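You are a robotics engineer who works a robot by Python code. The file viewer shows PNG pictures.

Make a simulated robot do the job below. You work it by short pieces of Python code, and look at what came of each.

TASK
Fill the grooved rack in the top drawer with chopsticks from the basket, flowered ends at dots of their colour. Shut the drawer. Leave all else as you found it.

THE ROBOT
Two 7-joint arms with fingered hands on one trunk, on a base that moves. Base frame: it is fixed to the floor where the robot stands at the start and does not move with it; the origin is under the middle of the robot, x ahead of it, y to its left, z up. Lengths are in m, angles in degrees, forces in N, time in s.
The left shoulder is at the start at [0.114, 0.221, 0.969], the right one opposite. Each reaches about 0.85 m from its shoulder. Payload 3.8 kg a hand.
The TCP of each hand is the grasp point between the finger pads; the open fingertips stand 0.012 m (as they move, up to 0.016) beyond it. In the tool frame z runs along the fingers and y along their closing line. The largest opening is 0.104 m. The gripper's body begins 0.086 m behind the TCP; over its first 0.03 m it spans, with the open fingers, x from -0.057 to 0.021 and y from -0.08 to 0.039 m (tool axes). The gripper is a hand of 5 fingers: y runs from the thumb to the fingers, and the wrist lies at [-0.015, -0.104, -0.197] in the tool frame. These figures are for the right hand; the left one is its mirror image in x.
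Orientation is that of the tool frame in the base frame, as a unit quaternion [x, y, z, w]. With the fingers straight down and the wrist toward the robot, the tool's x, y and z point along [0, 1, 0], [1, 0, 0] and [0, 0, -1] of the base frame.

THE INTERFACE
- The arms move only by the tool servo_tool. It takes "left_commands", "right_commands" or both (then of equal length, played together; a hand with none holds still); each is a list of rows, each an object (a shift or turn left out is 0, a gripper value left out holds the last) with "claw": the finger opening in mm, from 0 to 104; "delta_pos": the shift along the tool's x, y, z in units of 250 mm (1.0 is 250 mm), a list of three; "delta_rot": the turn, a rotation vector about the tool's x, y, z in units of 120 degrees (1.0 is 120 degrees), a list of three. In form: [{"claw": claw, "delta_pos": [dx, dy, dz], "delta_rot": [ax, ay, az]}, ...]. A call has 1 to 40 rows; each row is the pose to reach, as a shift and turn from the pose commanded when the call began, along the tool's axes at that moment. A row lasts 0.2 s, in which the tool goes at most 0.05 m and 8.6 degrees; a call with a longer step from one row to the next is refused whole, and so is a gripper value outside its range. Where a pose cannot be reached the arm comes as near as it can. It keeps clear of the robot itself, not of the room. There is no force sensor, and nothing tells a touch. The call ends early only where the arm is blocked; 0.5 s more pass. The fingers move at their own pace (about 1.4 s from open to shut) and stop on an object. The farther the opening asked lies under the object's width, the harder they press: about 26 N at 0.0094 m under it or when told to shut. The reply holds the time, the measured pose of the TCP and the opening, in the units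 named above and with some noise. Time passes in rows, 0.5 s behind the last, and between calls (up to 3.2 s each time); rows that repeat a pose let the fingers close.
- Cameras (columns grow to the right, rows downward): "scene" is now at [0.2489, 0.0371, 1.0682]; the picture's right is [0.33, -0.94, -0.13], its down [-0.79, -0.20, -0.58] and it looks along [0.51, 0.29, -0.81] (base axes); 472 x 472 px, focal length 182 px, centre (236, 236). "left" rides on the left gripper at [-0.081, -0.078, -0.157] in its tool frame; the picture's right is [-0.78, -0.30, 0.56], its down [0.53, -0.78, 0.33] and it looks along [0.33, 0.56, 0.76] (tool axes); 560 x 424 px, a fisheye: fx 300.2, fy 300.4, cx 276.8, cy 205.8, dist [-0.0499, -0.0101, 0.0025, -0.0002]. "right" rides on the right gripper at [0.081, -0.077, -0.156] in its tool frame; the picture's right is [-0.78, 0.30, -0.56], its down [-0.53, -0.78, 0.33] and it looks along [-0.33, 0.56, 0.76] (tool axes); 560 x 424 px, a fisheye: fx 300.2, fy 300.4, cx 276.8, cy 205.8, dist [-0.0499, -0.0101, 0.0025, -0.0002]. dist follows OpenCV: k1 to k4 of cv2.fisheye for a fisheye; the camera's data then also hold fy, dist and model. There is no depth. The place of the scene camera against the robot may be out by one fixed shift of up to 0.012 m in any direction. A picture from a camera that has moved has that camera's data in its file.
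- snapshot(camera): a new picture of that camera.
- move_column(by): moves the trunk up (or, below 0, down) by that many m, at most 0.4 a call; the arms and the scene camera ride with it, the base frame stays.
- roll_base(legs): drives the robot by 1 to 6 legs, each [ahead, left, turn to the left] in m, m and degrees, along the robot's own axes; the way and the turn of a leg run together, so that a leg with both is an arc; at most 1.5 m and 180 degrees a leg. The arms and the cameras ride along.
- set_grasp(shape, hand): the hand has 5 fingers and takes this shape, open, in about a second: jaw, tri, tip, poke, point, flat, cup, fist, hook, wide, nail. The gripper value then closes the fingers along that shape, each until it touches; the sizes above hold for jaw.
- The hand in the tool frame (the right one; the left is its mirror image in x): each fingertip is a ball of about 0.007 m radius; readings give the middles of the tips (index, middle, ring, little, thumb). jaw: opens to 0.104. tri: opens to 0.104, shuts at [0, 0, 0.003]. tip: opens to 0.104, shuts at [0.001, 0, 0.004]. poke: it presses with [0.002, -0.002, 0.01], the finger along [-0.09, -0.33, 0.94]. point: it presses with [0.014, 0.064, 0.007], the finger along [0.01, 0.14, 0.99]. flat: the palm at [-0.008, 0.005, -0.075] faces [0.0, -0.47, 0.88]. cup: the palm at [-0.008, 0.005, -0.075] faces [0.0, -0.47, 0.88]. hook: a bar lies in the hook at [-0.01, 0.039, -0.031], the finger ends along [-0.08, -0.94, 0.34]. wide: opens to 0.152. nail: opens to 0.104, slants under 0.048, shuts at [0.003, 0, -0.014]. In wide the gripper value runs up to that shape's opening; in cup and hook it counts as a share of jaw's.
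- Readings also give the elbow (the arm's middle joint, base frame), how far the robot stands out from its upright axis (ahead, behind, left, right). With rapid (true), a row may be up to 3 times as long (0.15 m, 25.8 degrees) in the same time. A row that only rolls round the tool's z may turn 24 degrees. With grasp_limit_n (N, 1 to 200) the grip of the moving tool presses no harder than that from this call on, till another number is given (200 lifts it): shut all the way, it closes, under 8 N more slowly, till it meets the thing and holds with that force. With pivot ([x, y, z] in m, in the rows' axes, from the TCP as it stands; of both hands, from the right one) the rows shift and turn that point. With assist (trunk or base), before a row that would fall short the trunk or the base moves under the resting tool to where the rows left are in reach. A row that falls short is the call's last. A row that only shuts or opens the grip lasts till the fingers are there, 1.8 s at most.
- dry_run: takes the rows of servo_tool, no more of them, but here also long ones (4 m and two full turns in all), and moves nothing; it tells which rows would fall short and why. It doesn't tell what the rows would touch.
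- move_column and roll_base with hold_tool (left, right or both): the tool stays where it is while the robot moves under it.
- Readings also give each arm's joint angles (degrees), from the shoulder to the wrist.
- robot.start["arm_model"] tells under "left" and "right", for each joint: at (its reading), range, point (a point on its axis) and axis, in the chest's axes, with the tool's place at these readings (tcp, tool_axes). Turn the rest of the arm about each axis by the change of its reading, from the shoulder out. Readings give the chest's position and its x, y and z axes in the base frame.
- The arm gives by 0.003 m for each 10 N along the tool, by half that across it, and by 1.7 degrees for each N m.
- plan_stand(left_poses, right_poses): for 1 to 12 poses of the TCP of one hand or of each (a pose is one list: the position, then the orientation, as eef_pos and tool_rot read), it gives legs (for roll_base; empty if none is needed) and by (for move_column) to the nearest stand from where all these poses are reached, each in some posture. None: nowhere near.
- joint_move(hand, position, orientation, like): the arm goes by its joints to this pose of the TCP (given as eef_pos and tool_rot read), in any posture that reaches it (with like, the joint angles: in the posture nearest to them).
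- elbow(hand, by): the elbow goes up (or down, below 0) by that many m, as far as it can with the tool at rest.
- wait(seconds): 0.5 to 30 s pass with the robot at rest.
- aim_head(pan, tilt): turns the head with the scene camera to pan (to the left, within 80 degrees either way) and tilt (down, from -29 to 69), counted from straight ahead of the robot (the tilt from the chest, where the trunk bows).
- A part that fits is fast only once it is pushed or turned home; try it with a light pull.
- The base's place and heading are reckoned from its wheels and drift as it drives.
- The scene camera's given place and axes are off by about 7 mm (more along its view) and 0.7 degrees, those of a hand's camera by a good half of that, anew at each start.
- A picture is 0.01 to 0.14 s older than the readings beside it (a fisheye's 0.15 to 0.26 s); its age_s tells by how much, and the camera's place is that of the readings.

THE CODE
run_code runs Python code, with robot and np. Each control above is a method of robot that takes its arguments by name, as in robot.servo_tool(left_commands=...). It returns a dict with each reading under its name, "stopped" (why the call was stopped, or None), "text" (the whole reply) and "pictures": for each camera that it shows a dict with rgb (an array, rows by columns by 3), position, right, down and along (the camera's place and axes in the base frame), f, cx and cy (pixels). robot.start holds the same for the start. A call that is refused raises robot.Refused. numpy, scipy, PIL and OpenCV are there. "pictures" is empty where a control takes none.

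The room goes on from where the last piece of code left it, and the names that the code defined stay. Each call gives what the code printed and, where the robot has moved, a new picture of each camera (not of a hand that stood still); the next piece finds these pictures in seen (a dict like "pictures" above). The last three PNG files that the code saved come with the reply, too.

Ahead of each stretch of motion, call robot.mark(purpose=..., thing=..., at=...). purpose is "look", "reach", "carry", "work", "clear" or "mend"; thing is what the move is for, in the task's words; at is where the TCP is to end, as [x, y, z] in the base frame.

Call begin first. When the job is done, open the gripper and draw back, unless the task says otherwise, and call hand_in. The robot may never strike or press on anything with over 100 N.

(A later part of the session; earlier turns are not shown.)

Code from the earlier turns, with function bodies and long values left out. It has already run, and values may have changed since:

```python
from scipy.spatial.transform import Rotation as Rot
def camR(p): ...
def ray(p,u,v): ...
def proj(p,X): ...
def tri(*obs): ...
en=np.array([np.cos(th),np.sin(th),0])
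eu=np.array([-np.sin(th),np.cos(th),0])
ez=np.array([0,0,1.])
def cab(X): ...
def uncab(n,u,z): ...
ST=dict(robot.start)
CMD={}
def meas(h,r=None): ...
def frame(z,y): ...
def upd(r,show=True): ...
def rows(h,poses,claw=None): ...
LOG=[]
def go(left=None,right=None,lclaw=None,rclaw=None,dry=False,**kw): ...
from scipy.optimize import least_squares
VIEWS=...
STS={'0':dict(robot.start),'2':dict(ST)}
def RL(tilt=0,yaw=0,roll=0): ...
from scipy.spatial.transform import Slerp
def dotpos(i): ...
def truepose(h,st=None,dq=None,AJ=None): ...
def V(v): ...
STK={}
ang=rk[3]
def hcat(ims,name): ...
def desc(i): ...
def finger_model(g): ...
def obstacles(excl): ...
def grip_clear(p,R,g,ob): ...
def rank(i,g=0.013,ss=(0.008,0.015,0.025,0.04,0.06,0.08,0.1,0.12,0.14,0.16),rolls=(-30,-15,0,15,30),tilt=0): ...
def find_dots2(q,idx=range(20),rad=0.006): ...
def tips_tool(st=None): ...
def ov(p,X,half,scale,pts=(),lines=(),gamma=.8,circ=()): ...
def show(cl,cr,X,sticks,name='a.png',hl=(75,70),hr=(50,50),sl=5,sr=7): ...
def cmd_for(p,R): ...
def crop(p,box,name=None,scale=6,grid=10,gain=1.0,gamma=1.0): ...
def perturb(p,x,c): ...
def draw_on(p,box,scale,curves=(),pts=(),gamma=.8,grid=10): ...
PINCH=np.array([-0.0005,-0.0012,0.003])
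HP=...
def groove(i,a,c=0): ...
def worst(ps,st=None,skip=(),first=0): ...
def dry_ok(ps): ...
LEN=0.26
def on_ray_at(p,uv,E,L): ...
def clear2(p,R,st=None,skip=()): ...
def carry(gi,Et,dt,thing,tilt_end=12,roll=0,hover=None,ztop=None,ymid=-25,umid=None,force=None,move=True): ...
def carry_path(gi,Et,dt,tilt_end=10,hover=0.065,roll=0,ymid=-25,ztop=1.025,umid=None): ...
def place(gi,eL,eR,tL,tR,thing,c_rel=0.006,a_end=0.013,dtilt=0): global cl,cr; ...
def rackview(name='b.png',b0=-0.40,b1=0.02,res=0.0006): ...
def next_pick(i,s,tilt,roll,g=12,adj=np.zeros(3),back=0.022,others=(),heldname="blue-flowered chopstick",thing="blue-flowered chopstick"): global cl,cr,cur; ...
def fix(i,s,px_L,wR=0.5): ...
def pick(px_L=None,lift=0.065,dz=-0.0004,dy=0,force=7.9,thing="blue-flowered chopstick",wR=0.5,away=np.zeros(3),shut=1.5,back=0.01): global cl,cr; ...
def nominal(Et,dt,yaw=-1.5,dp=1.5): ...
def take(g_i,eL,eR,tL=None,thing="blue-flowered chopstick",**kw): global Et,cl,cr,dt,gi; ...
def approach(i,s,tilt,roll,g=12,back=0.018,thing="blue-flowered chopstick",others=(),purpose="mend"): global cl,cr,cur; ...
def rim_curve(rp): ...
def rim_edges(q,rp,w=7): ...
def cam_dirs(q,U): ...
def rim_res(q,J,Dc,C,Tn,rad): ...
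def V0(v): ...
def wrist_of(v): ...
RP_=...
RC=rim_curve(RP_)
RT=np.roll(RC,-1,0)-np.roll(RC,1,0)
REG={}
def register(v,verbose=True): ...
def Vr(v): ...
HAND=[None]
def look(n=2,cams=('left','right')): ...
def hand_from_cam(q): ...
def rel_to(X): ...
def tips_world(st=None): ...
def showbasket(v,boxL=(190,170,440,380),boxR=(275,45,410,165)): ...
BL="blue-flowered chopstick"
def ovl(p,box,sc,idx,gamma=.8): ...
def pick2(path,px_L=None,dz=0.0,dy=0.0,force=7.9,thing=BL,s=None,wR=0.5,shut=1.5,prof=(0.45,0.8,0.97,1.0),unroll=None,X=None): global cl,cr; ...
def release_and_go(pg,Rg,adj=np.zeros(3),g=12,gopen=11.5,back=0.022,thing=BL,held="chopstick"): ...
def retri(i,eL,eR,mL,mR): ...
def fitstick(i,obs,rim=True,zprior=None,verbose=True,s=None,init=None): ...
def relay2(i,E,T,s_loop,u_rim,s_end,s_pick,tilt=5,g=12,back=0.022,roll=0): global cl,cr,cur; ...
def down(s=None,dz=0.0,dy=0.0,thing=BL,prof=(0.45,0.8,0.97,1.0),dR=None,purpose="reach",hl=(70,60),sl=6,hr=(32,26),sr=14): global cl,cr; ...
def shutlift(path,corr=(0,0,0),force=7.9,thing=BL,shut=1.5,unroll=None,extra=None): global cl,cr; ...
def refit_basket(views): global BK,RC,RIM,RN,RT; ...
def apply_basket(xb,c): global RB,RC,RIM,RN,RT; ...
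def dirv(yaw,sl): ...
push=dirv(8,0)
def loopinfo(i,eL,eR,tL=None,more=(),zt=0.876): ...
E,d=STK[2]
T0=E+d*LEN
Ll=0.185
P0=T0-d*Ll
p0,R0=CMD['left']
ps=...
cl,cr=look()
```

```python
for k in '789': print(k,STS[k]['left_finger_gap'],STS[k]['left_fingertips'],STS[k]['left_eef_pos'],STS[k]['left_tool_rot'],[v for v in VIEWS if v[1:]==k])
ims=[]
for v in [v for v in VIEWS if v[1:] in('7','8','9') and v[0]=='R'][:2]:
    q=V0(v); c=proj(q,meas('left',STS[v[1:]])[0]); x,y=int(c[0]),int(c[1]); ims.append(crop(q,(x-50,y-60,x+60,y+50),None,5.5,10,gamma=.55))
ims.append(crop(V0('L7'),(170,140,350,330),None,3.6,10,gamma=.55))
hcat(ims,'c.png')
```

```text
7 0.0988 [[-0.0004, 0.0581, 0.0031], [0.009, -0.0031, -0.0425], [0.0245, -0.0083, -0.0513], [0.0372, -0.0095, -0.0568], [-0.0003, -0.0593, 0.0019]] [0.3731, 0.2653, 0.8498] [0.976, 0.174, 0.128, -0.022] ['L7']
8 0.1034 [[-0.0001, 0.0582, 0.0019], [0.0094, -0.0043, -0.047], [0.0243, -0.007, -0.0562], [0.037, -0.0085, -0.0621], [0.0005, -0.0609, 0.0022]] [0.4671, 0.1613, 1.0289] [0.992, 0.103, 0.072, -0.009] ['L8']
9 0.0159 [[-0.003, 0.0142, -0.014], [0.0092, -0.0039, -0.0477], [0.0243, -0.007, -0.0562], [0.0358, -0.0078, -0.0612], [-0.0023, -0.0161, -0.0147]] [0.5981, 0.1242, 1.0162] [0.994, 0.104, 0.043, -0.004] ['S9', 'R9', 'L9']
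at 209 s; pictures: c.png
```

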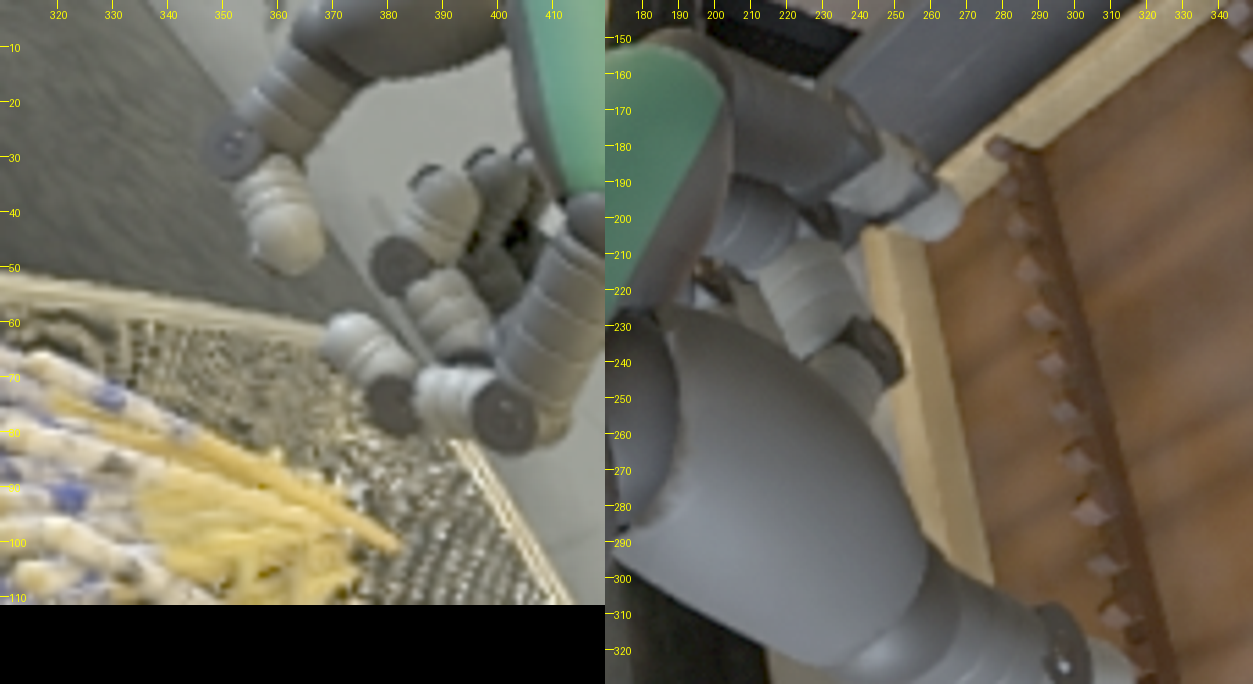

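```python
qL,qR,qS=V0('L9'),V0('R9'),V0('S9'); p9,R9=hand_from_cam(qL)
tp=np.array(STS['9']['left_fingertips']); print(proj(qR,p9+R9.apply(tp)))
off=np.array([[374,64],[362,46]])-proj(qR,p9+R9.apply(tp[[0,4]])); print(off); off=off.mean(0)
def onx(q,uv,x):
    o,d=ray(q,*uv); o=R9.inv().apply(o-p9); d=R9.inv().apply(d); return o+d*(x-o[0])/d[0]
for nm,uv in[('itip',(374,64)),('dip',(381,75)),('pip',(400,77)),('ttip',(362,46)),('tip-joint',(351,28)),('t-mcp',(368,8))]: print(nm,onx(qR,np.array(uv)-off,-0.003 if 'tip' in nm[1:] else -0.006))
hcat([crop(qL,(160,140,360,340),None,4.5,10,gamma=.6),crop(qS,(195,205,275,280),None,9,10,gamma=.7)],'c.png')
```

```text
[[374.194   64.0996]
 [390.4999  36.5483]
 [399.7357  32.5781]
 [406.2675  31.4439]
 [360.7053  43.6713]]
[[-0.194  -0.0996]
 [ 1.2947  2.3287]]
itip [-0.003   0.0125 -0.0141]
dip [-0.006   0.0288 -0.015 ]
pip [-0.006   0.0435 -0.0336]
ttip [-0.003  -0.014  -0.0149]
tip-joint [-0.006  -0.0394 -0.019 ]
t-mcp [-0.006  -0.0433 -0.0536]
at 209 s; pictures: c.png
```

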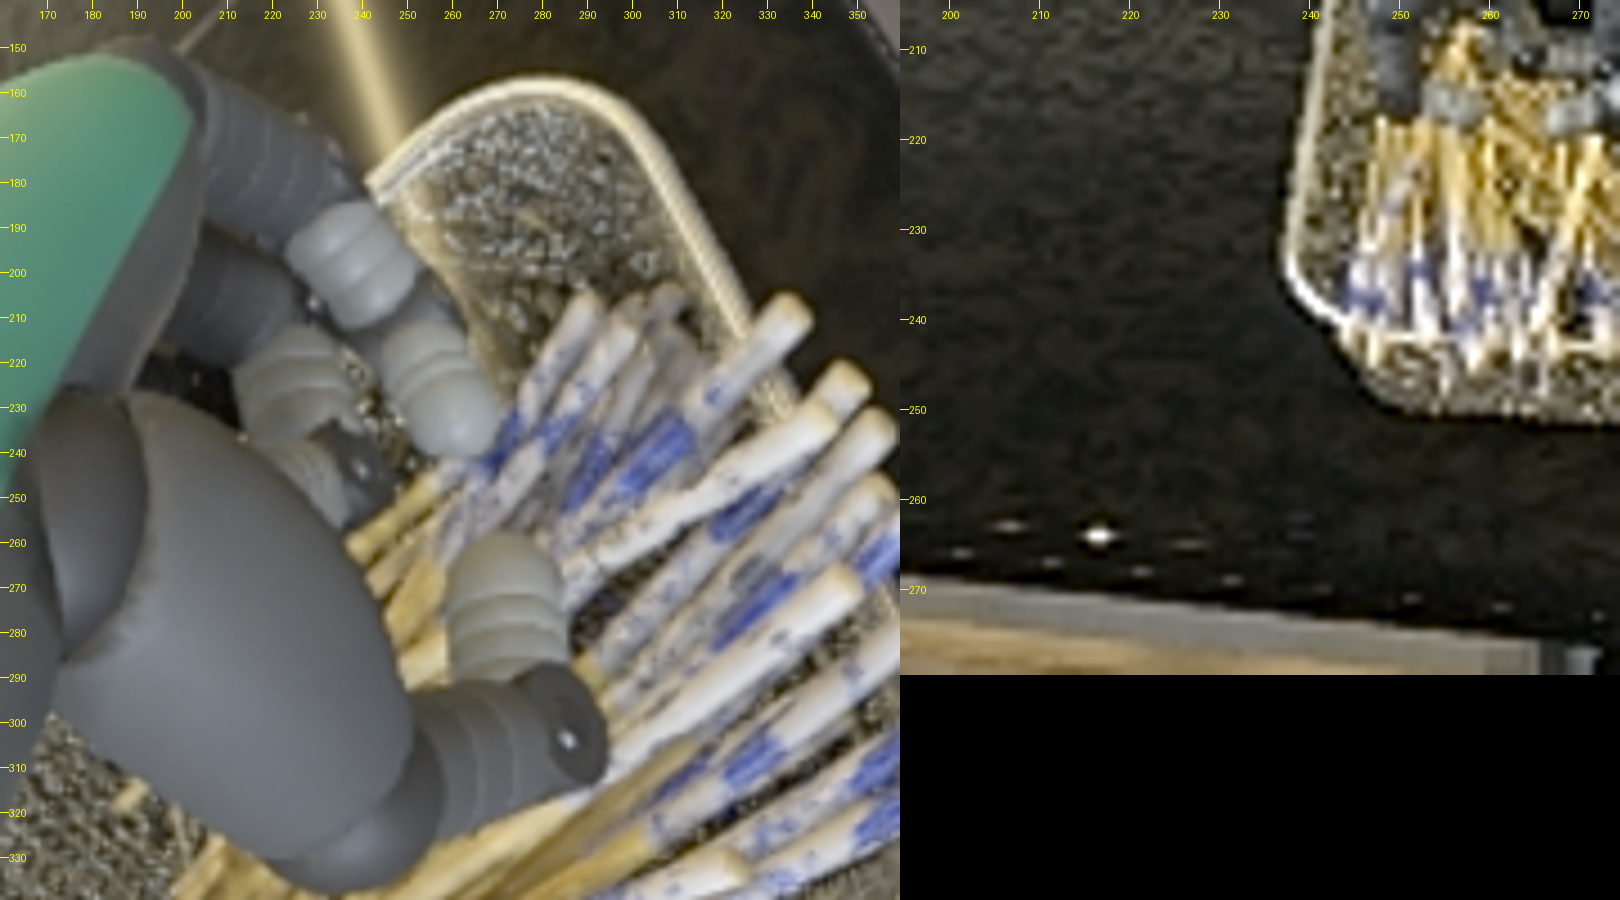

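```python
E,d=STK[2]; T0=E+d*LEN; Ll=0.177; P0=T0-d*Ll; p0,R0=CMD['left']
ps=[(p0+(T0+push*f-dirv(8.3,sl)*Ll-P0),R0) for sl,f in[(27.8,0.004),(26,0.01),(23.5,0.014),(21.3,0.015),(20,0.015)]]
pE=ps[-1][0]; zt=R0.apply([0,0,1])
print([np.round(cab(p),3) for p,R in ps]); print(min(grip_clear(p-0.003*en,R,0.012,obstacles([2]))[0] for p,R in ps))
robot.mark(purpose="mend",thing=BL,at=list(pE)); go(left=ps+[ps[-1]],lclaw=[None]*5+[13])
Ru=RL(8,8,-6); pu=uncab(0.045,-0.276,1.0); sl=Slerp([0,1],Rot.concatenate([R0,Ru]))
ps=[(pE-zt*0.008,R0),(pE-zt*0.022,R0),(pE*0.35+pu*0.65,sl(0.35)),(pE*0.1+pu*0.9,sl(0.8)),(pu,Ru)]
robot.mark(purpose="mend",thing=BL,at=list(pu)); go(left=ps)
r=robot.set_grasp(shape='nail',hand='left'); upd(r); print(np.array(ST['left_fingertips']))
cl,cr=look(3)
hcat([crop(cl,(150,110,420,400),None,3.4,10,gamma=.8),crop(cr,(275,20,420,170),None,6.5,10,gamma=.9)],'c.png')
```

```text
[array([ 0.059, -0.275,  0.939]), array([ 0.063, -0.274,  0.934]), array([ 0.063, -0.274,  0.927]), array([ 0.062, -0.274,  0.92 ]), array([ 0.06 , -0.275,  0.917])]
0.008273958444962717
t 210.6 stopped None
  left [0.621, 0.117, 0.9188] [0.969, 0.24, 0.052, -0.009] gap 0.0109 q [48.5, 49.6, -53.8, 88.0, 75.9, -53.2, -30.8] elb [0.2925, 0.3875, 1.1287]
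  right [0.4404, -0.0576, 0.9726] [0.343, 0.939, -0.001, 0.003] gap 0.1038 q [78.1, 42.9, -91.9, 119.0, -119.8, 50.6, -155.1] elb [0.2409, -0.4407, 1.2043]
  err left [ 1.7903 -0.8988  2.2374] 0.17
t 212.0 stopped None
  left [0.6048, 0.1117, 1.0008] [0.98, 0.177, 0.061, -0.061] gap 0.0111 q [57.8, 50.7, -54.0, 94.4, 77.3, -67.8, -30.0] elb [0.3068, 0.387, 1.1649]
  right [0.4404, -0.0575, 0.9724] [0.342, 0.94, -0.001, 0.003] gap 0.1038 q [77.9, 42.9, -92.1, 118.8, -120.0, 50.3, -155.1] elb [0.2382, -0.4385, 1.2052]
  err left [ 0.3997 -1.6873  0.8   ] 0.34
t 212.9 stopped None
  left [0.6047, 0.1115, 1.0004] [0.98, 0.177, 0.061, -0.06] gap 0.0986 q [57.8, 50.7, -54.0, 94.3, 77.4, -67.8, -30.1] elb [0.3068, 0.387, 1.1649]
  right [0.4404, -0.0576, 0.9726] [0.343, 0.939, 0.0, 0.002] gap 0.1038 q [77.9, 42.9, -92.0, 118.8, -120.0, 50.4, -155.1] elb [0.2382, -0.4385, 1.2052]
[[ 0.0008  0.0585  0.0022]
 [ 0.0092 -0.0035 -0.047 ]
 [ 0.0249 -0.0071 -0.0557]
 [ 0.0362 -0.0084 -0.0618]
 [ 0.0003 -0.0574  0.0014]]
L61 rim 73 0.09 dots 3 0.17 tcp shift [-3.1 -0.3 -1. ]
R61 rim 30 0.17 dots 20 0.09 tcp shift [-0.9 -1.   2.3]
at 213 s; pictures: scene, left, c.png
```

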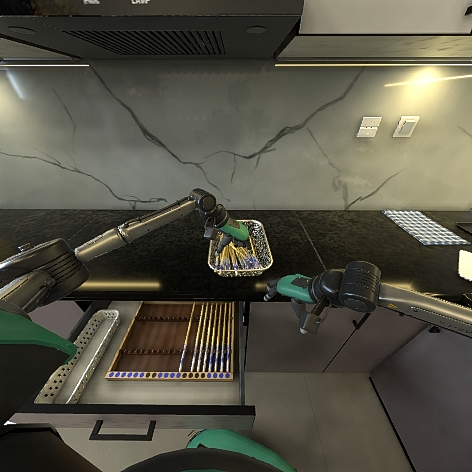

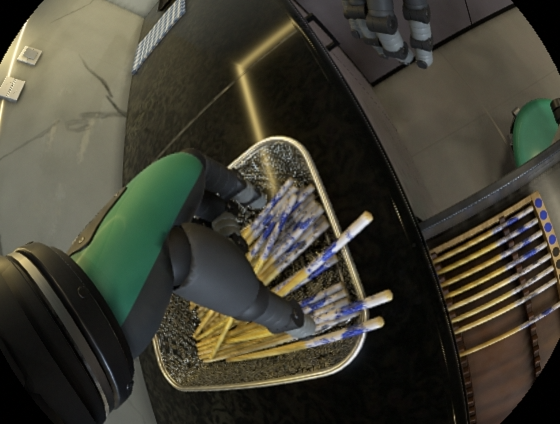

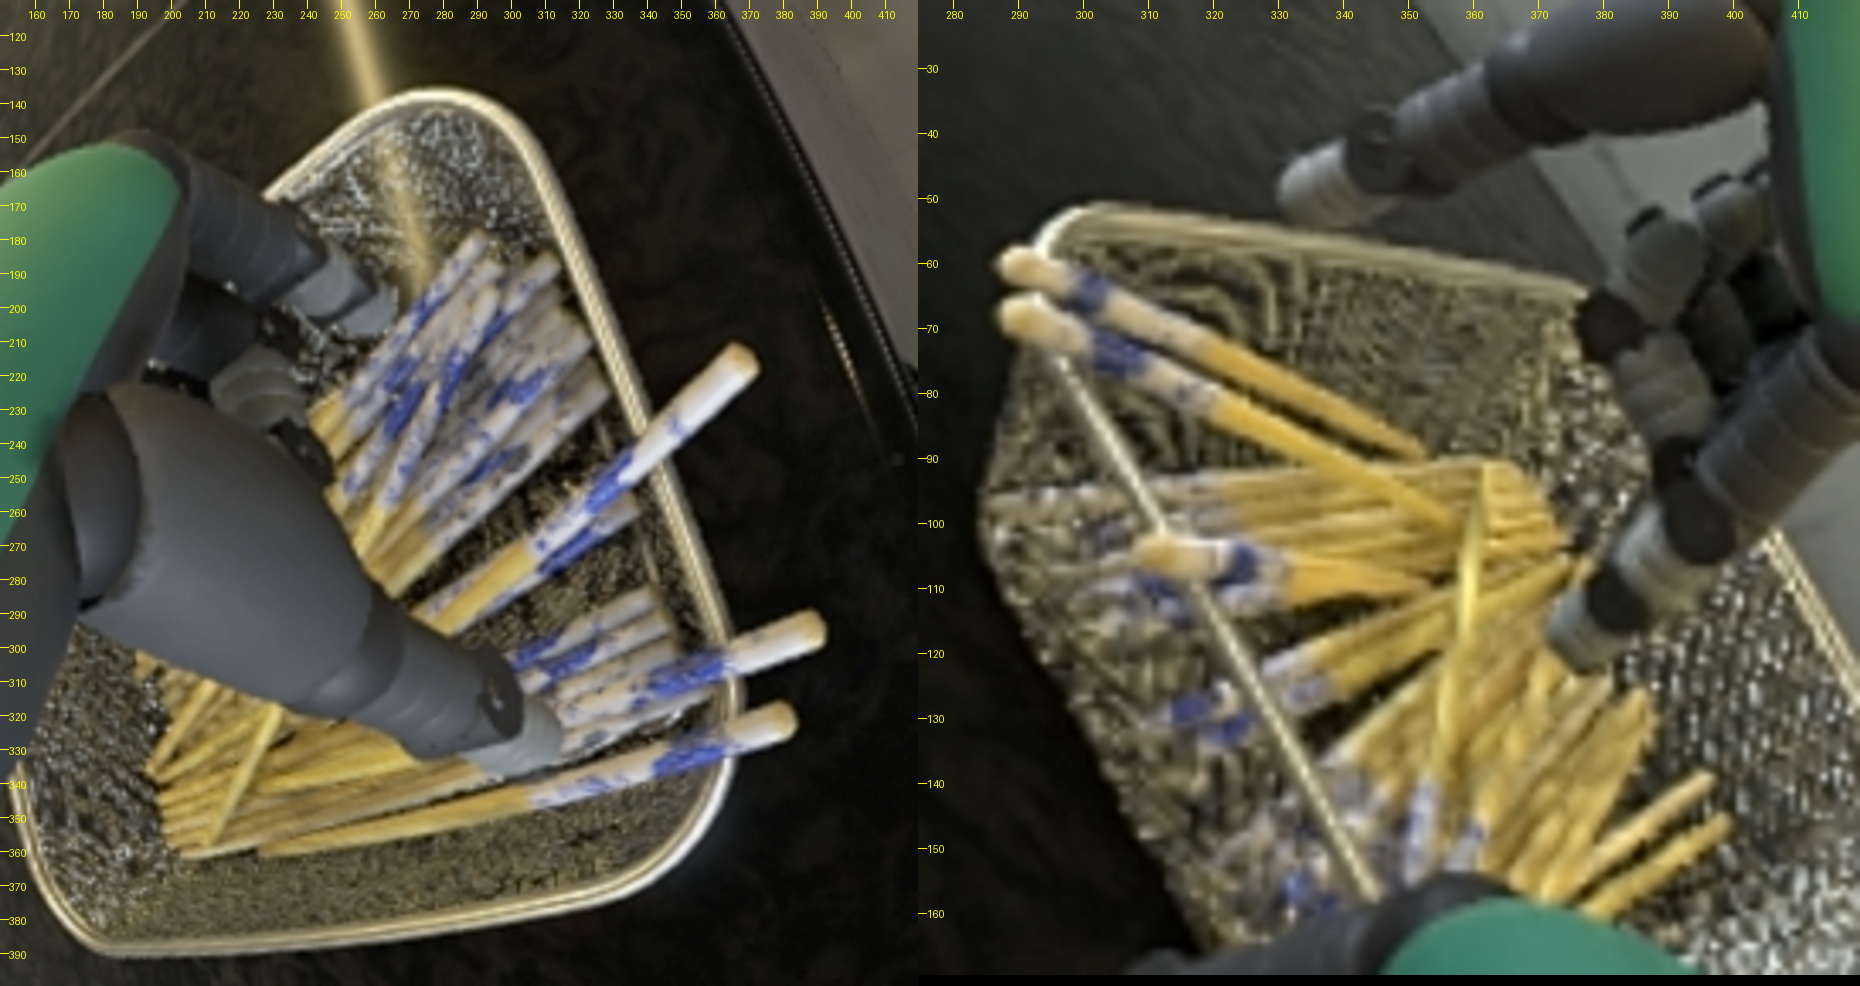

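```python
finger_model_tip=finger_model; PINCH_T=PINCH.copy(); HP_T=HP.copy()
def finger_model_nail(g):
    it=np.array([-.003,g/2+0.0065,-.014]); dip=np.array([-.004,g/2+.0215,-.015]); pip=np.array([-.005,g/2+.036,-.034]); tt=np.array([-.0025,-g/2-0.008,-.0147]); ip=np.array([-.004,-g/2-.032,-.019]); P=[]
    for a,b,r0,r1 in[(it,dip,.007,.007),(dip,pip,.007,.008),(pip,np.array([-.003,.028,-.075]),.008,.009),(tt,ip,.0078,.009),(ip,np.array([-.003,-.043,-.054]),.009,.011),(np.array([-.003,-.043,-.054]),np.array([0,-.035,-.09]),.012,.018),
                     (np.array([.011,.005,-.03]),np.array([.011,.029,-.028]),.008,.008),(np.array([.027,.0,-.038]),np.array([.027,.026,-.034]),.008,.008)]:
        for s in np.linspace(0,1,7): P.append(np.r_[a+(b-a)*s,r0+(r1-r0)*s])
    return np.array(P)
print(HP_T)
def use(shape):
    global finger_model,PINCH,HP,SHAPE
    SHAPE=shape
    if shape=='nail': finger_model=finger_model_nail; PINCH=np.array([-0.003,-0.001,-0.0118]); HP=np.vstack([HP_T[HP_T[:,2]<-0.03],finger_model_nail(0.012)[::2]])
    else: finger_model=finger_model_tip; PINCH=PINCH_T; HP=HP_T
def grip_pose(E,d,s,tilt=0,roll=0,dz=0):
    h=np.array([d[0],d[1],0]); h/=np.linalg.norm(h); side=np.cross(ez,h)
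    R=Rot.from_rotvec(-d*np.radians(roll))*Rot.from_rotvec(-side*np.radians(tilt))*frame(-ez,-side)
    return E+d*s-R.apply(PINCH-[0,0,dz]),R
use('nail')
fitstick(2,[(cl,369.5,215,0),(cr,310,104.7,0),(cl,305,272,0.085),(cr,331.5,108,0.085),(cr,350,109.3,None),(cl,272,295,None)],rim=False,zprior=[(LEN,0.873,0.004)],s=0.068)
fitstick(1,[(cl,389.5,294.5,0),(cr,290,68.3,0),(cr,320.5,82,0.085),(cr,355,100,None),(cl,260,333,None)],zprior=[(LEN,0.885,0.004)])
fitstick(0,[(cl,381,321,0),(cr,290,60,0),(cr,318.5,73.5,0.085),(cl,305,344,0.085),(cl,226,360,None)],zprior=[(LEN,0.880,0.004)])
rank(2,0.016,(0.06,0.065,0.07,0.075),(-15,-10,-5,0,5),0)
for t in(6,0,-5,-10,-15):
    r=robot.dry_run(left_commands=rows('left',[cmd_for(*grip_pose(*STK[2],0.068,t,-4))])); print(t,r['text'][:200].replace('\n',' '))
for t in (8,12,15):
    Rf=RL(t,np.degrees(ang)-12,0); print(t,worst([(groove(10,0.081,0.008)-Rf.apply(PINCH),Rf)]))
hcat([ovl(cl,(190,170,410,380),4.2,list(STK)),ovl(cr,(275,45,390,135),7,list(STK),.9)],'c.png')
```

```text
[[ 0.     0.012  0.004  0.007]
 [ 0.    -0.012  0.003  0.008]
 [ 0.     0.022 -0.01   0.007]
 [ 0.     0.034 -0.034  0.008]
 [ 0.    -0.024 -0.018  0.008]
 [ 0.011  0.029 -0.028  0.008]
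 [ 0.027  0.026 -0.034  0.008]
 [ 0.043  0.02  -0.045  0.008]
 [-0.003 -0.04  -0.055  0.013]
 [-0.005 -0.04  -0.08   0.018]
 [-0.012  0.028 -0.072  0.012]
 [ 0.045  0.022 -0.075  0.012]
 [ 0.015 -0.02  -0.1    0.04 ]
 [ 0.015 -0.06  -0.14   0.04 ]
 [ 0.015 -0.104 -0.197  0.05 ]
 [-0.085 -0.085 -0.166  0.031]]
2 [-0.0123 -0.2848  0.9598] yaw 8.0 slope 18.3 tip [ 0.2321 -0.2503  0.878 ]
 chi 2.35 moved [  2.8  -1.9 -23. ] rel [0.0017 0.0082 0.074 ]
1 [-0.005  -0.2288  0.9558] yaw -0.7 slope 16.0 tip [ 0.2449 -0.2317  0.8843]
 chi 2.63 moved [ 0.9 -4.4 -0.8] rel [ 0.0157 -0.036   0.0815]
0 [ 0.0079 -0.2126  0.9521] yaw 2.1 slope 15.2 tip [ 0.2587 -0.2036  0.8839]
 chi 2.94 moved [ 0.9 -1.7 -0.5] rel [ 0.0309 -0.0525  0.0882]
stick 2 rolls (-15, -10, -5, 0, 5)
  s 0.06   6.1(1)   2.9(1)   0.0(1)  -2.3(1)  -3.5(1)
  s 0.065   5.6(1)   2.4(1)  -0.6(1)  -2.9(1)  -4.2(1)
  s 0.07   5.0(1)   1.7(1)  -1.2(1)  -3.6(1)  -4.8(1)
  s 0.075   4.4(1)   1.1(1)  -1.9(1)  -4.4(1)  -5.5(1)
6 every row is in reach left fingertips at the last pose, as now bent (base frame): [[0.632, 0.06, 0.922], [0.618, 0.117, 0.976], [0.631, 0.124, 0.987], [0.641, 0.128, 0.994], [0.596, 0.17, 0.93]]
0 every row is in reach left fingertips at the last pose, as now bent (base frame): [[0.631, 0.06, 0.922], [0.621, 0.119, 0.975], [0.636, 0.126, 0.984], [0.646, 0.13, 0.99], [0.594, 0.17, 0.93]]
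-5 every row is in reach left fingertips at the last pose, as now bent (base frame): [[0.63, 0.06, 0.922], [0.624, 0.12, 0.974], [0.639, 0.127, 0.981], [0.65, 0.132, 0.986], [0.593, 0.17, 0.929]]
-10 every row is in reach left fingertips at the last pose, as now bent (base frame): [[0.629, 0.059, 0.922], [0.627, 0.121, 0.972], [0.642, 0.129, 0.978], [0.653, 0.133, 0.983], [0.592, 0.169, 0.929]]
-15 every row is in reach left fingertips at the last pose, as now bent (base frame): [[0.627, 0.059, 0.922], [0.629, 0.122, 0.971], [0.645, 0.13, 0.975], [0.657, 0.134, 0.978], [0.591, 0.169, 0.929]]
8 [('h-front', 0.039), ('h-counter', 0.062), ('h-basket', 0.151), ('h-wallR', 0.166)]
12 [('h-front', 0.028), ('h-counter', 0.07), ('h-basket', 0.153), ('h-wallR', 0.166)]
15 [('h-front', 0.021), ('h-counter', 0.074), ('h-basket', 0.155), ('h-wallR', 0.166)]
at 213 s; pictures: scene, c.png
```

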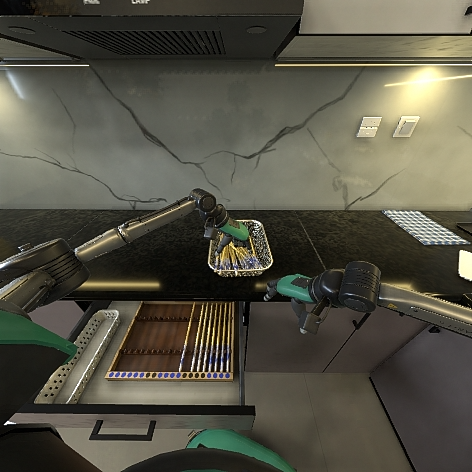

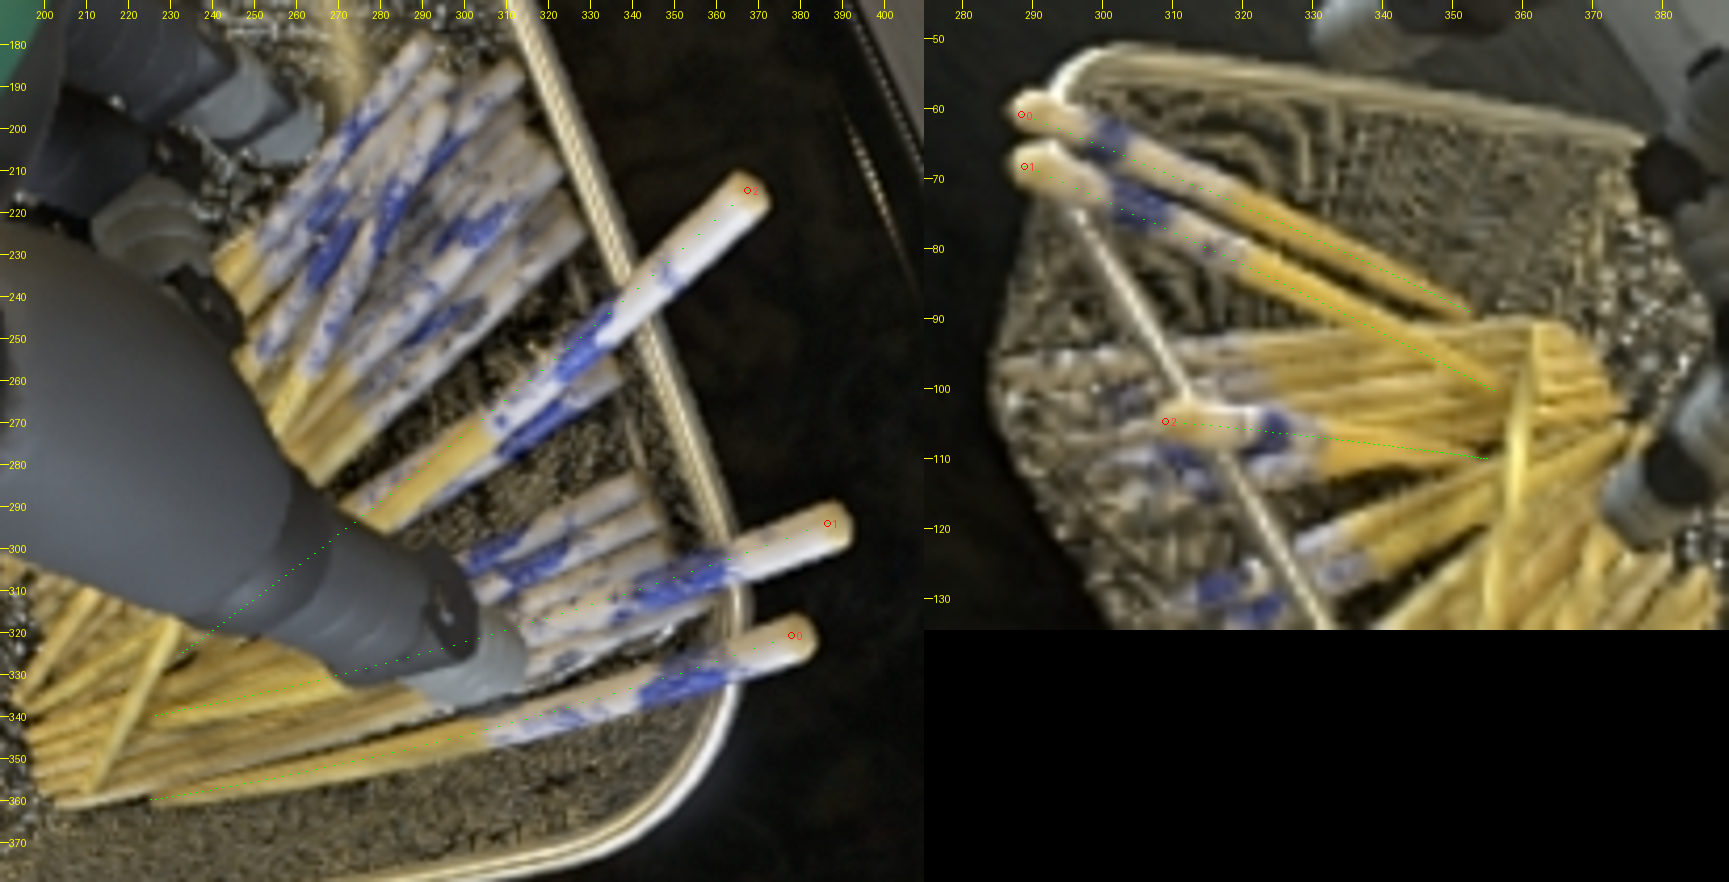

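```python
def xof(v):
    q=REG[v][0]; b=V0(v); wr=wrist_of(v); W=Rot.from_matrix(camR(q)@camR(b).T); return np.r_[q['position']-wr-W.apply(b['position']-wr),W.as_rotvec()]
for k in list(range(37,62)):
    v='R%d'%k
    if v in REG and k in(37,39,41,43,45,47,48,51,52,53,54,55,58,60,61): x=xof(v); print(v,np.round(x[:3]*1000,1),np.round(np.degrees(x[3:]),2),np.round(cab(REG[v][0]['position'])*1000,1))
XR0=np.mean([xof('R%d'%k) for k in(40,41,43,44,45,47,48,51,52,53)],0)
def refit_basket(views,free_z=False):
    data=[]
    for v in views:
        base=V0(v); q=Vr(v); e=rim_edges(q,RP_,4); dd=find_dots2(base,rad=0.007); dd=dd if len(dd)>=5 else {}
        data.append((v,base,wrist_of(v),np.array([k[0] for k in e],int),cam_dirs(q,[k[1] for k in e]),np.array([dotpos(i) for i in dd]),np.array(list(dd.values()))))
    c=RC.mean(0)
    def f(x,parts=False):
        W=Rot.from_rotvec(ez*x[2]); C=c+W.apply(RC-c)+x[0]*en+x[1]*eu; Tn=W.apply(RT); o=[x[:2]/0.01,x[2:3]/0.05]; rr=[]
        for k,(v,base,wr,J,Dc,Xd,Ud) in enumerate(data):
            y=x[3+6*k:9+6*k]; q=perturb(base,y,wr)
            o+=[(y[:3]-XR0[:3])/0.0003,(y[3:]-XR0[3:])/np.radians(0.1)] if v[0]=='R' else [y[:3]/0.0013,y[3:]/np.radians(0.3)]
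            r_=rim_res(q,J,Dc,C,Tn,RP_[-1]); o.append(r_/0.4); rr.append(np.median(np.abs(r_)))
            if len(Xd): o.append(((proj(q,Xd)-Ud)/0.4).ravel())
        return rr if parts else np.concatenate(o)
    x=least_squares(f,np.zeros(3+6*len(data)),loss='soft_l1',x_scale=0.001).x
    print('basket dn,du mm',np.round(x[:2]*1000,2),'yaw',round(np.degrees(x[2]),2),np.round(f(x,True),2)); return x[:3],c
xb,cb=refit_basket(['L58','R58','L59','R59','L60','R60','L61','R61'])
q=Vr('R61'); e=rim_edges(q,RP_,4); J=np.array([k[0] for k in e]); print(J, np.round(rim_res(q,J,cam_dirs(q,[k[1] for k in e]),RC,RT,RP_[-1]),1))
q=Vr('R53'); hcat([draw_on(cr,(275,35,445,190),5.5,[RC[J]]),draw_on(q,(275,35,445,190),5.5,[RC])],'c.png')
```

```text
R37 [-1.1 -1.   0.8] [-0.04  0.09  0.04] [-268.6 -393.5 1137.8]
R39 [-1.  -0.3  1.3] [-0.08  0.11  0.04] [-268.4 -393.1 1138.2]
R41 [-1.2 -0.3  1. ] [-0.05  0.08  0.05] [-268.7 -393.4 1137.9]
R43 [-1.8 -0.5  0.3] [-0.01  0.03  0.02] [-269.2 -393.2 1137.2]
R45 [-1.1 -0.5  0.9] [-0.04  0.08  0.04] [-268.7 -393.4 1137.8]
R47 [-1.9 -0.6  0.2] [0.01 0.   0.04] [-269.3 -393.2 1137.1]
R48 [-1.8 -0.7  0.2] [0.02 0.02 0.05] [-269.3 -393.3 1137.1]
R51 [-1.4 -0.7  1.4] [-0.11  0.    0.05] [-268.6 -393.2 1137.8]
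R52 [-1.4 -0.6  1.6] [-0.12  0.    0.04] [-268.6 -393.3 1138. ]
R53 [-1.5 -0.6  1.3] [-0.11 -0.    0.05] [-268.7 -393.5 1137.7]
R54 [-0.4  0.2  2.9] [-0.26  0.17  0.01] [-267.4 -392.6 1139.2]
R55 [-0.9  0.7  3.6] [-0.33  0.06  0.04] [-267.7 -392.  1139.7]
R58 [0.1 0.1 3.2] [-0.3   0.26  0.03] [-267.  -392.9 1139.7]
R60 [-0.1 -0.1  3.1] [-0.26  0.19  0.02] [-267.2 -393.  1139.5]
R61 [-0.4 -0.4  2.8] [-0.2   0.14  0.05] [-267.5 -393.3 1139.2]
basket dn,du mm [-1.48  0.37] yaw 0.03 [0.19 0.16 0.11 0.14 0.07 0.12 0.07 0.13]
[15 16 17 18 19 31 32 33 34 35 36 37 38 39 40 41 42 43 44 45 46 89 90 91 92 93 94 95 96] [ 0.  -0.2 -0.3 -0.4 -0.2  0.1 -0.1  0.2  0.3  0.2  0.1  0.5  0.6  0.1 -0.2 -0.7 -1.3  1.   1.2  0.3  0.9  0.2 -0.  -0.1 -0.   0.   0.   0.   0. ]
at 213 s; pictures: c.png
```

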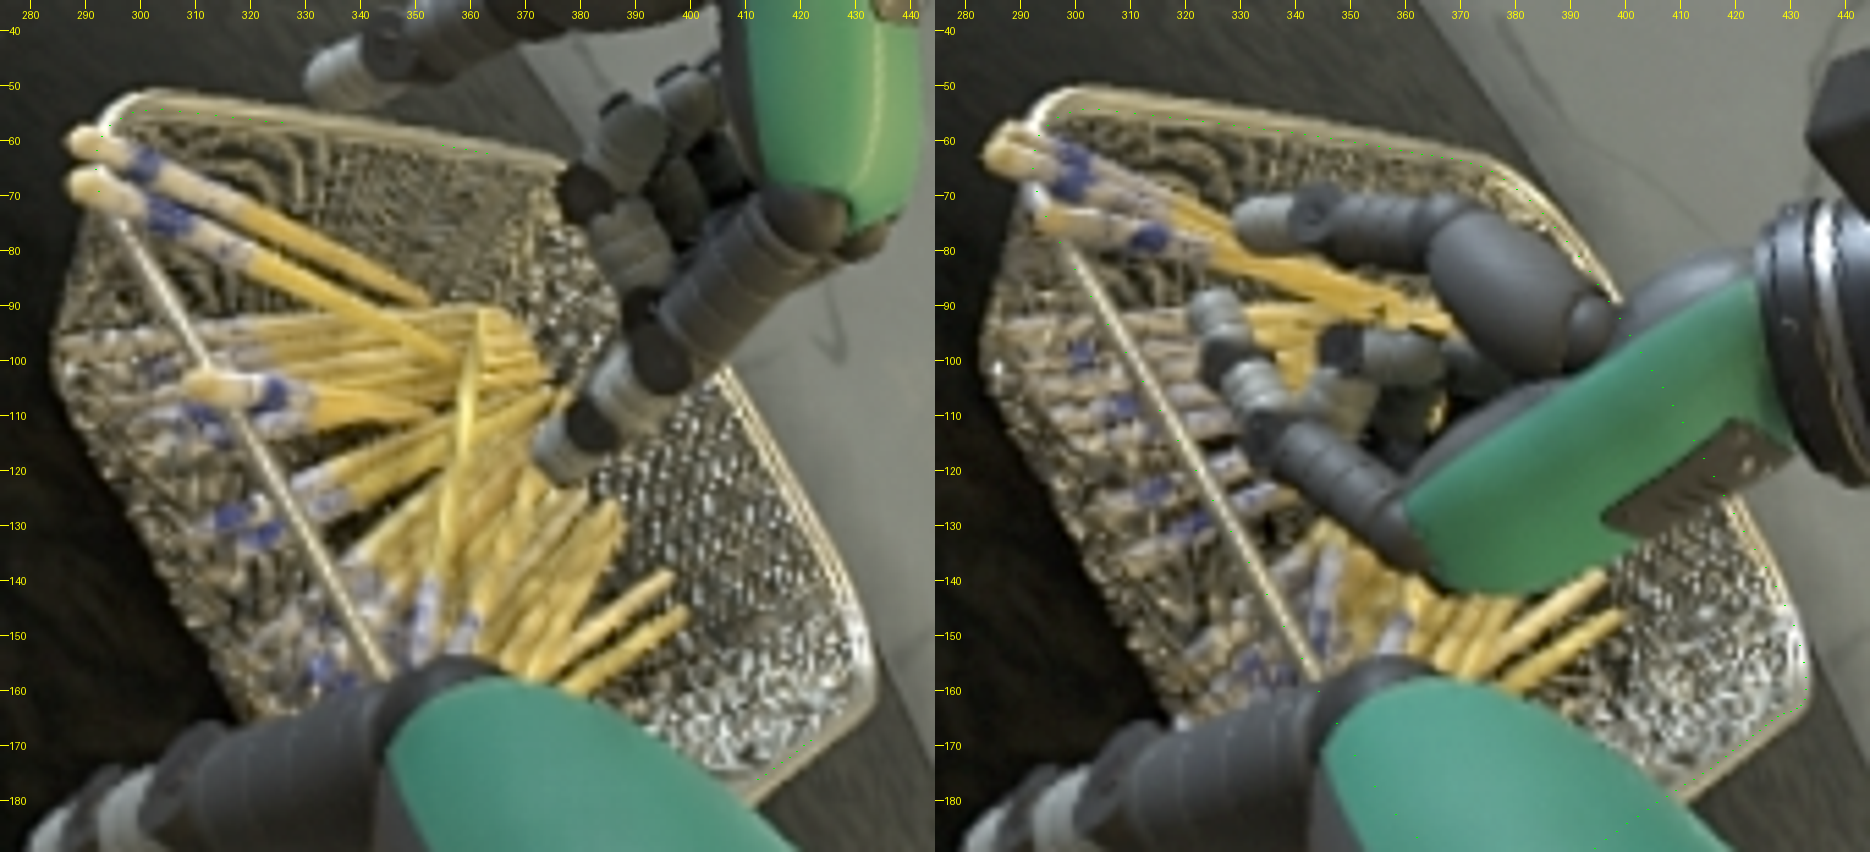

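```python
apply_basket(xb,cb)
def register(v,verbose=True):
    base=V0(v); wr=wrist_of(v); rt=v[0]=='R' and XR0 is not None; x0=XR0 if rt else np.zeros(6); x=x0.copy(); dd=find_dots2(base,rad=0.007)
    if len(dd)<3: dd={}
    Xd=np.array([dotpos(i) for i in dd]); Ud=np.array(list(dd.values())); J=[]; sp,sa=(0.0003,0.1) if rt else (0.0013,0.3)
    for it in range(2):
        q=perturb(base,x,wr); e=rim_edges(q,RP_,6 if it==0 else 3) if q['position'][2]>0.97 else []
        J=np.array([k[0] for k in e],int); Dc=cam_dirs(q,[k[1] for k in e])
        def f(x):
            q=perturb(base,x,wr); o=[(x-x0)[:3]/sp,(x-x0)[3:]/np.radians(sa)]
            if len(J)>3: o.append(rim_res(q,J,Dc,RC,RT,RP_[-1])/(1.0 if rt else 0.4))
            if len(dd): o.append(((proj(q,Xd)-Ud)/0.4).ravel())
            return np.concatenate(o)
        x=least_squares(f,x,loss='soft_l1',x_scale=0.001).x
    q=perturb(base,x,wr); h=VIEWS[v][0]; p,R=truepose(h,STS[v[1:]]); W=Rot.from_rotvec(x[3:]); REG[v]=(q,wr+W.apply(p-wr)+x[:3],W*R)
    if verbose: print(v,'rim',len(J),'%.2f'%(np.median(np.abs(rim_res(q,J,Dc,RC,RT,RP_[-1]))) if len(J)>3 else 0),'dots',len(dd),'%.2f'%(np.abs(proj(q,Xd)-Ud).mean() if len(dd) else 0),'tcp shift',np.round((REG[v][1]-p)*1000,1))
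    return q
cl=register('L61'); cr=register('R61'); HAND[0]=hand_from_cam(cl)
for a,b in[((369.5,215),(310,104.7)),((305,272),(331.5,108)),((389.5,294.5),(290,68.3)),((381,321),(290,60)),((305,344),(318.5,73.5)),((226,360),(353,89.5))]:
    X,e=tri((cl,*a),(cr,*b)); print(cab(X),e,proj(cl,X)-a)
print(proj(cr,tips_world()))
hcat([ov(cr,tips_world()[0],(25,25),14,circ=[(tips_world()[0],.007)]),ov(cr,tips_world()[1],(25,25),14,circ=[(tips_world()[1],.0078)])],'c.png')
```

```text
L61 rim 72 0.10 dots 3 0.39 tcp shift [-4.7 -0.1 -1.4]
R61 rim 30 0.15 dots 20 0.05 tcp shift [-1.7 -0.8  0.7]
[-0.0143 -0.2845  0.9598] [0.0013, 0.0013] [-1.5705 -0.8102]
[ 0.0682 -0.2731  0.9308] [0.0021, 0.0021] [-2.1073 -1.1247]
[-0.0076 -0.2286  0.9564] [0.0018, 0.0018] [-2.2595 -1.2802]
[ 0.0044 -0.2128  0.9548] [0.0017, 0.0017] [-2.0065 -1.1705]
[ 0.0896 -0.21    0.9293] [0.002, 0.002] [-1.8674 -1.0707]
[ 0.2576 -0.204   0.8838] [0.0014, 0.0014] [-0.9121 -0.4776]
[[380.7067 123.5745]
 [331.7992  41.1036]]
at 213 s; pictures: c.png
```

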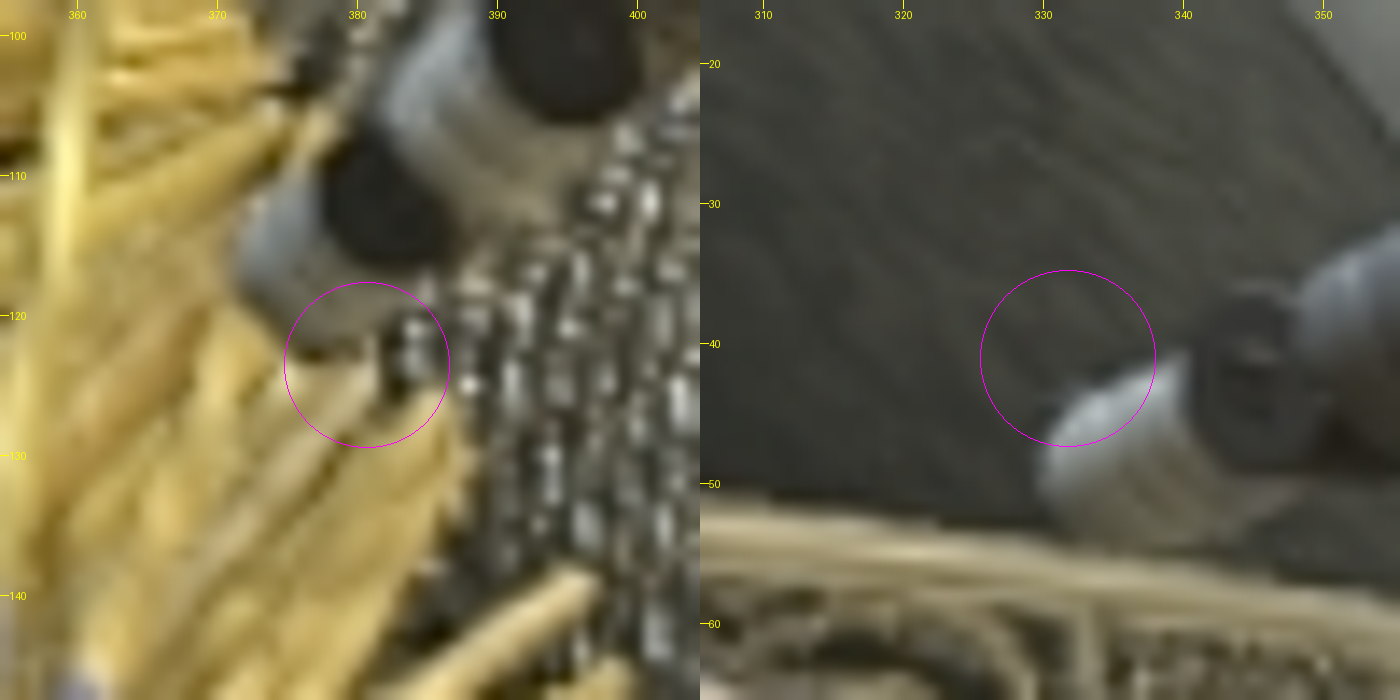

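```python
apply_basket(np.array([0.0026,0,0]),cb)
cl=register('L61'); cr=register('R61'); HAND[0]=hand_from_cam(cl)
for a,b in[((369.5,215),(310,104.7)),((305,272),(331.5,108)),((389.5,294.5),(290,68.3)),((381,321),(290,60)),((305,344),(318.5,73.5)),((226,360),(353,89.5))]:
    X,e=tri((cl,*a),(cr,*b)); print(cab(X),e,proj(cl,X)-a)
fitstick(2,[(cl,369.5,215,0),(cr,310,104.7,0),(cl,305,272,0.085),(cr,331.5,108,0.085),(cr,350,109.3,None),(cl,272,295,None)],rim=False,zprior=[(LEN,0.873,0.004)],s=0.068)
fitstick(1,[(cl,389.5,294.5,0),(cr,290,68.3,0),(cr,320.5,82,0.085),(cr,355,100,None),(cl,260,333,None)],rim=False,zprior=[(LEN,0.885,0.004)])
fitstick(0,[(cl,381,321,0),(cr,290,60,0),(cr,318.5,73.5,0.085),(cl,305,344,0.085),(cl,226,360,None)],rim=False,zprior=[(LEN,0.880,0.004)])
for i in STK: print('z at rim',(STK[i][0]+STK[i][1]*(0.0285-cab(STK[i][0])[0])/(STK[i][1]@en))[2])
```

```text
L61 rim 72 0.07 dots 3 0.10 tcp shift [-2.1 -0.  -0.7]
R61 rim 28 0.15 dots 20 0.05 tcp shift [-1.7 -0.9  0.8]
[-0.012  -0.2846  0.959 ] [0.0003, 0.0003] [-0.3629 -0.1898]
[ 0.0708 -0.273   0.9298] [0.0014, 0.0014] [-1.3263 -0.719 ]
[-0.0052 -0.2283  0.9554] [0.0009, 0.0009] [-1.1226 -0.6445]
[ 0.0069 -0.2123  0.9537] [0.0008, 0.0008] [-0.9394 -0.5553]
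[ 0.0925 -0.2095  0.9282] [0.0012, 0.0012] [-1.1245 -0.6551]
[ 0.2608 -0.2034  0.8825] [0.001, 0.001] [-0.6277 -0.3367]
2 [-0.0112 -0.2845  0.958 ] yaw 8.0 slope 17.9 tip [ 0.2338 -0.2503  0.878 ]
 chi 1.78 moved [ 1.3  0.2 -1.3] rel [0.0017 0.0083 0.0755]
1 [-0.0047 -0.2285  0.9556] yaw -0.6 slope 16.0 tip [ 0.2451 -0.2312  0.8837]
 chi 1.56 moved [ 0.3  0.3 -0.3] rel [ 0.015  -0.0361  0.082 ]
0 [ 0.0082 -0.2124  0.9526] yaw 2.1 slope 15.5 tip [ 0.2586 -0.203   0.8832]
 chi 2.56 moved [0.2 0.3 0.2] rel [ 0.0303 -0.0527  0.0882]
z at rim 0.9469827318385303
z at rim 0.9460094092912175
z at rim 0.9450653014418694
at 213 s; pictures: none, as the robot has not moved
```

```python
i=2; cur=dict(i=2,s=0.066,tilt=-4,roll=-10,g=16); pg,Rg=grip_pose(*STK[2],cur['s'],cur['tilt'],cur['roll']); print(grip_clear(pg,Rg,0.016,obstacles([2])))
p0,R0=CMD['left']; pt,Rt=HAND[0]; pp=p0+(pg-0.018*Rg.apply([0,0,1])-pt); Rp=Rg*Rt.inv()*R0; sl=Slerp([0,1],Rot.concatenate([R0,Rp]))
ps=[(p0+(pp-p0)*f,sl(h)) for f,h in[(0.04,.1),(0.13,.3),(0.27,.55),(0.47,.8),(0.7,.95),(0.88,1),(0.975,1),(1,1)]]
print(dry_ok(ps)); robot.mark(purpose="mend",thing=BL,at=list(pg)); go(left=ps,lclaw=16); print(tips_tool())
cl,cr=look(); X=STK[2][0]+STK[2][1]*cur['s']; show(cl,cr,X,[STK[2]],hl=(75,75),sl=5.4,hr=(36,34),sr=12); print(rel_to(X))
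```

```text
(np.float64(0.0018737425308419688), np.int64(1))
True
t 215.0 stopped None
  left [0.6142, 0.1136, 0.9429] [0.985, 0.145, -0.049, -0.077] gap 0.0194 q [59.2, 39.9, -55.7, 72.6, 84.3, -74.9, -41.8] elb [0.3319, 0.3401, 1.1498]
  right [0.4404, -0.0575, 0.9726] [0.343, 0.939, 0.0, 0.002] gap 0.1038 q [77.9, 42.9, -92.0, 118.8, -120.0, 50.4, -155.1] elb [0.2382, -0.4385, 1.2052]
  err left [ 0.1051 -0.1201  0.2645] 0.19
[[-0.0036  0.0162 -0.0141]
 [-0.0014 -0.0187 -0.0145]]
L62 rim 49 0.20 dots 12 0.09 tcp shift [-2.6 -0.2  0.3]
R62 rim 28 0.14 dots 20 0.04 tcp shift [-1.6 -0.9  0.8]
[-0.0006  0.0011  0.0184]
at 215 s; pictures: scene, left, a.png
```

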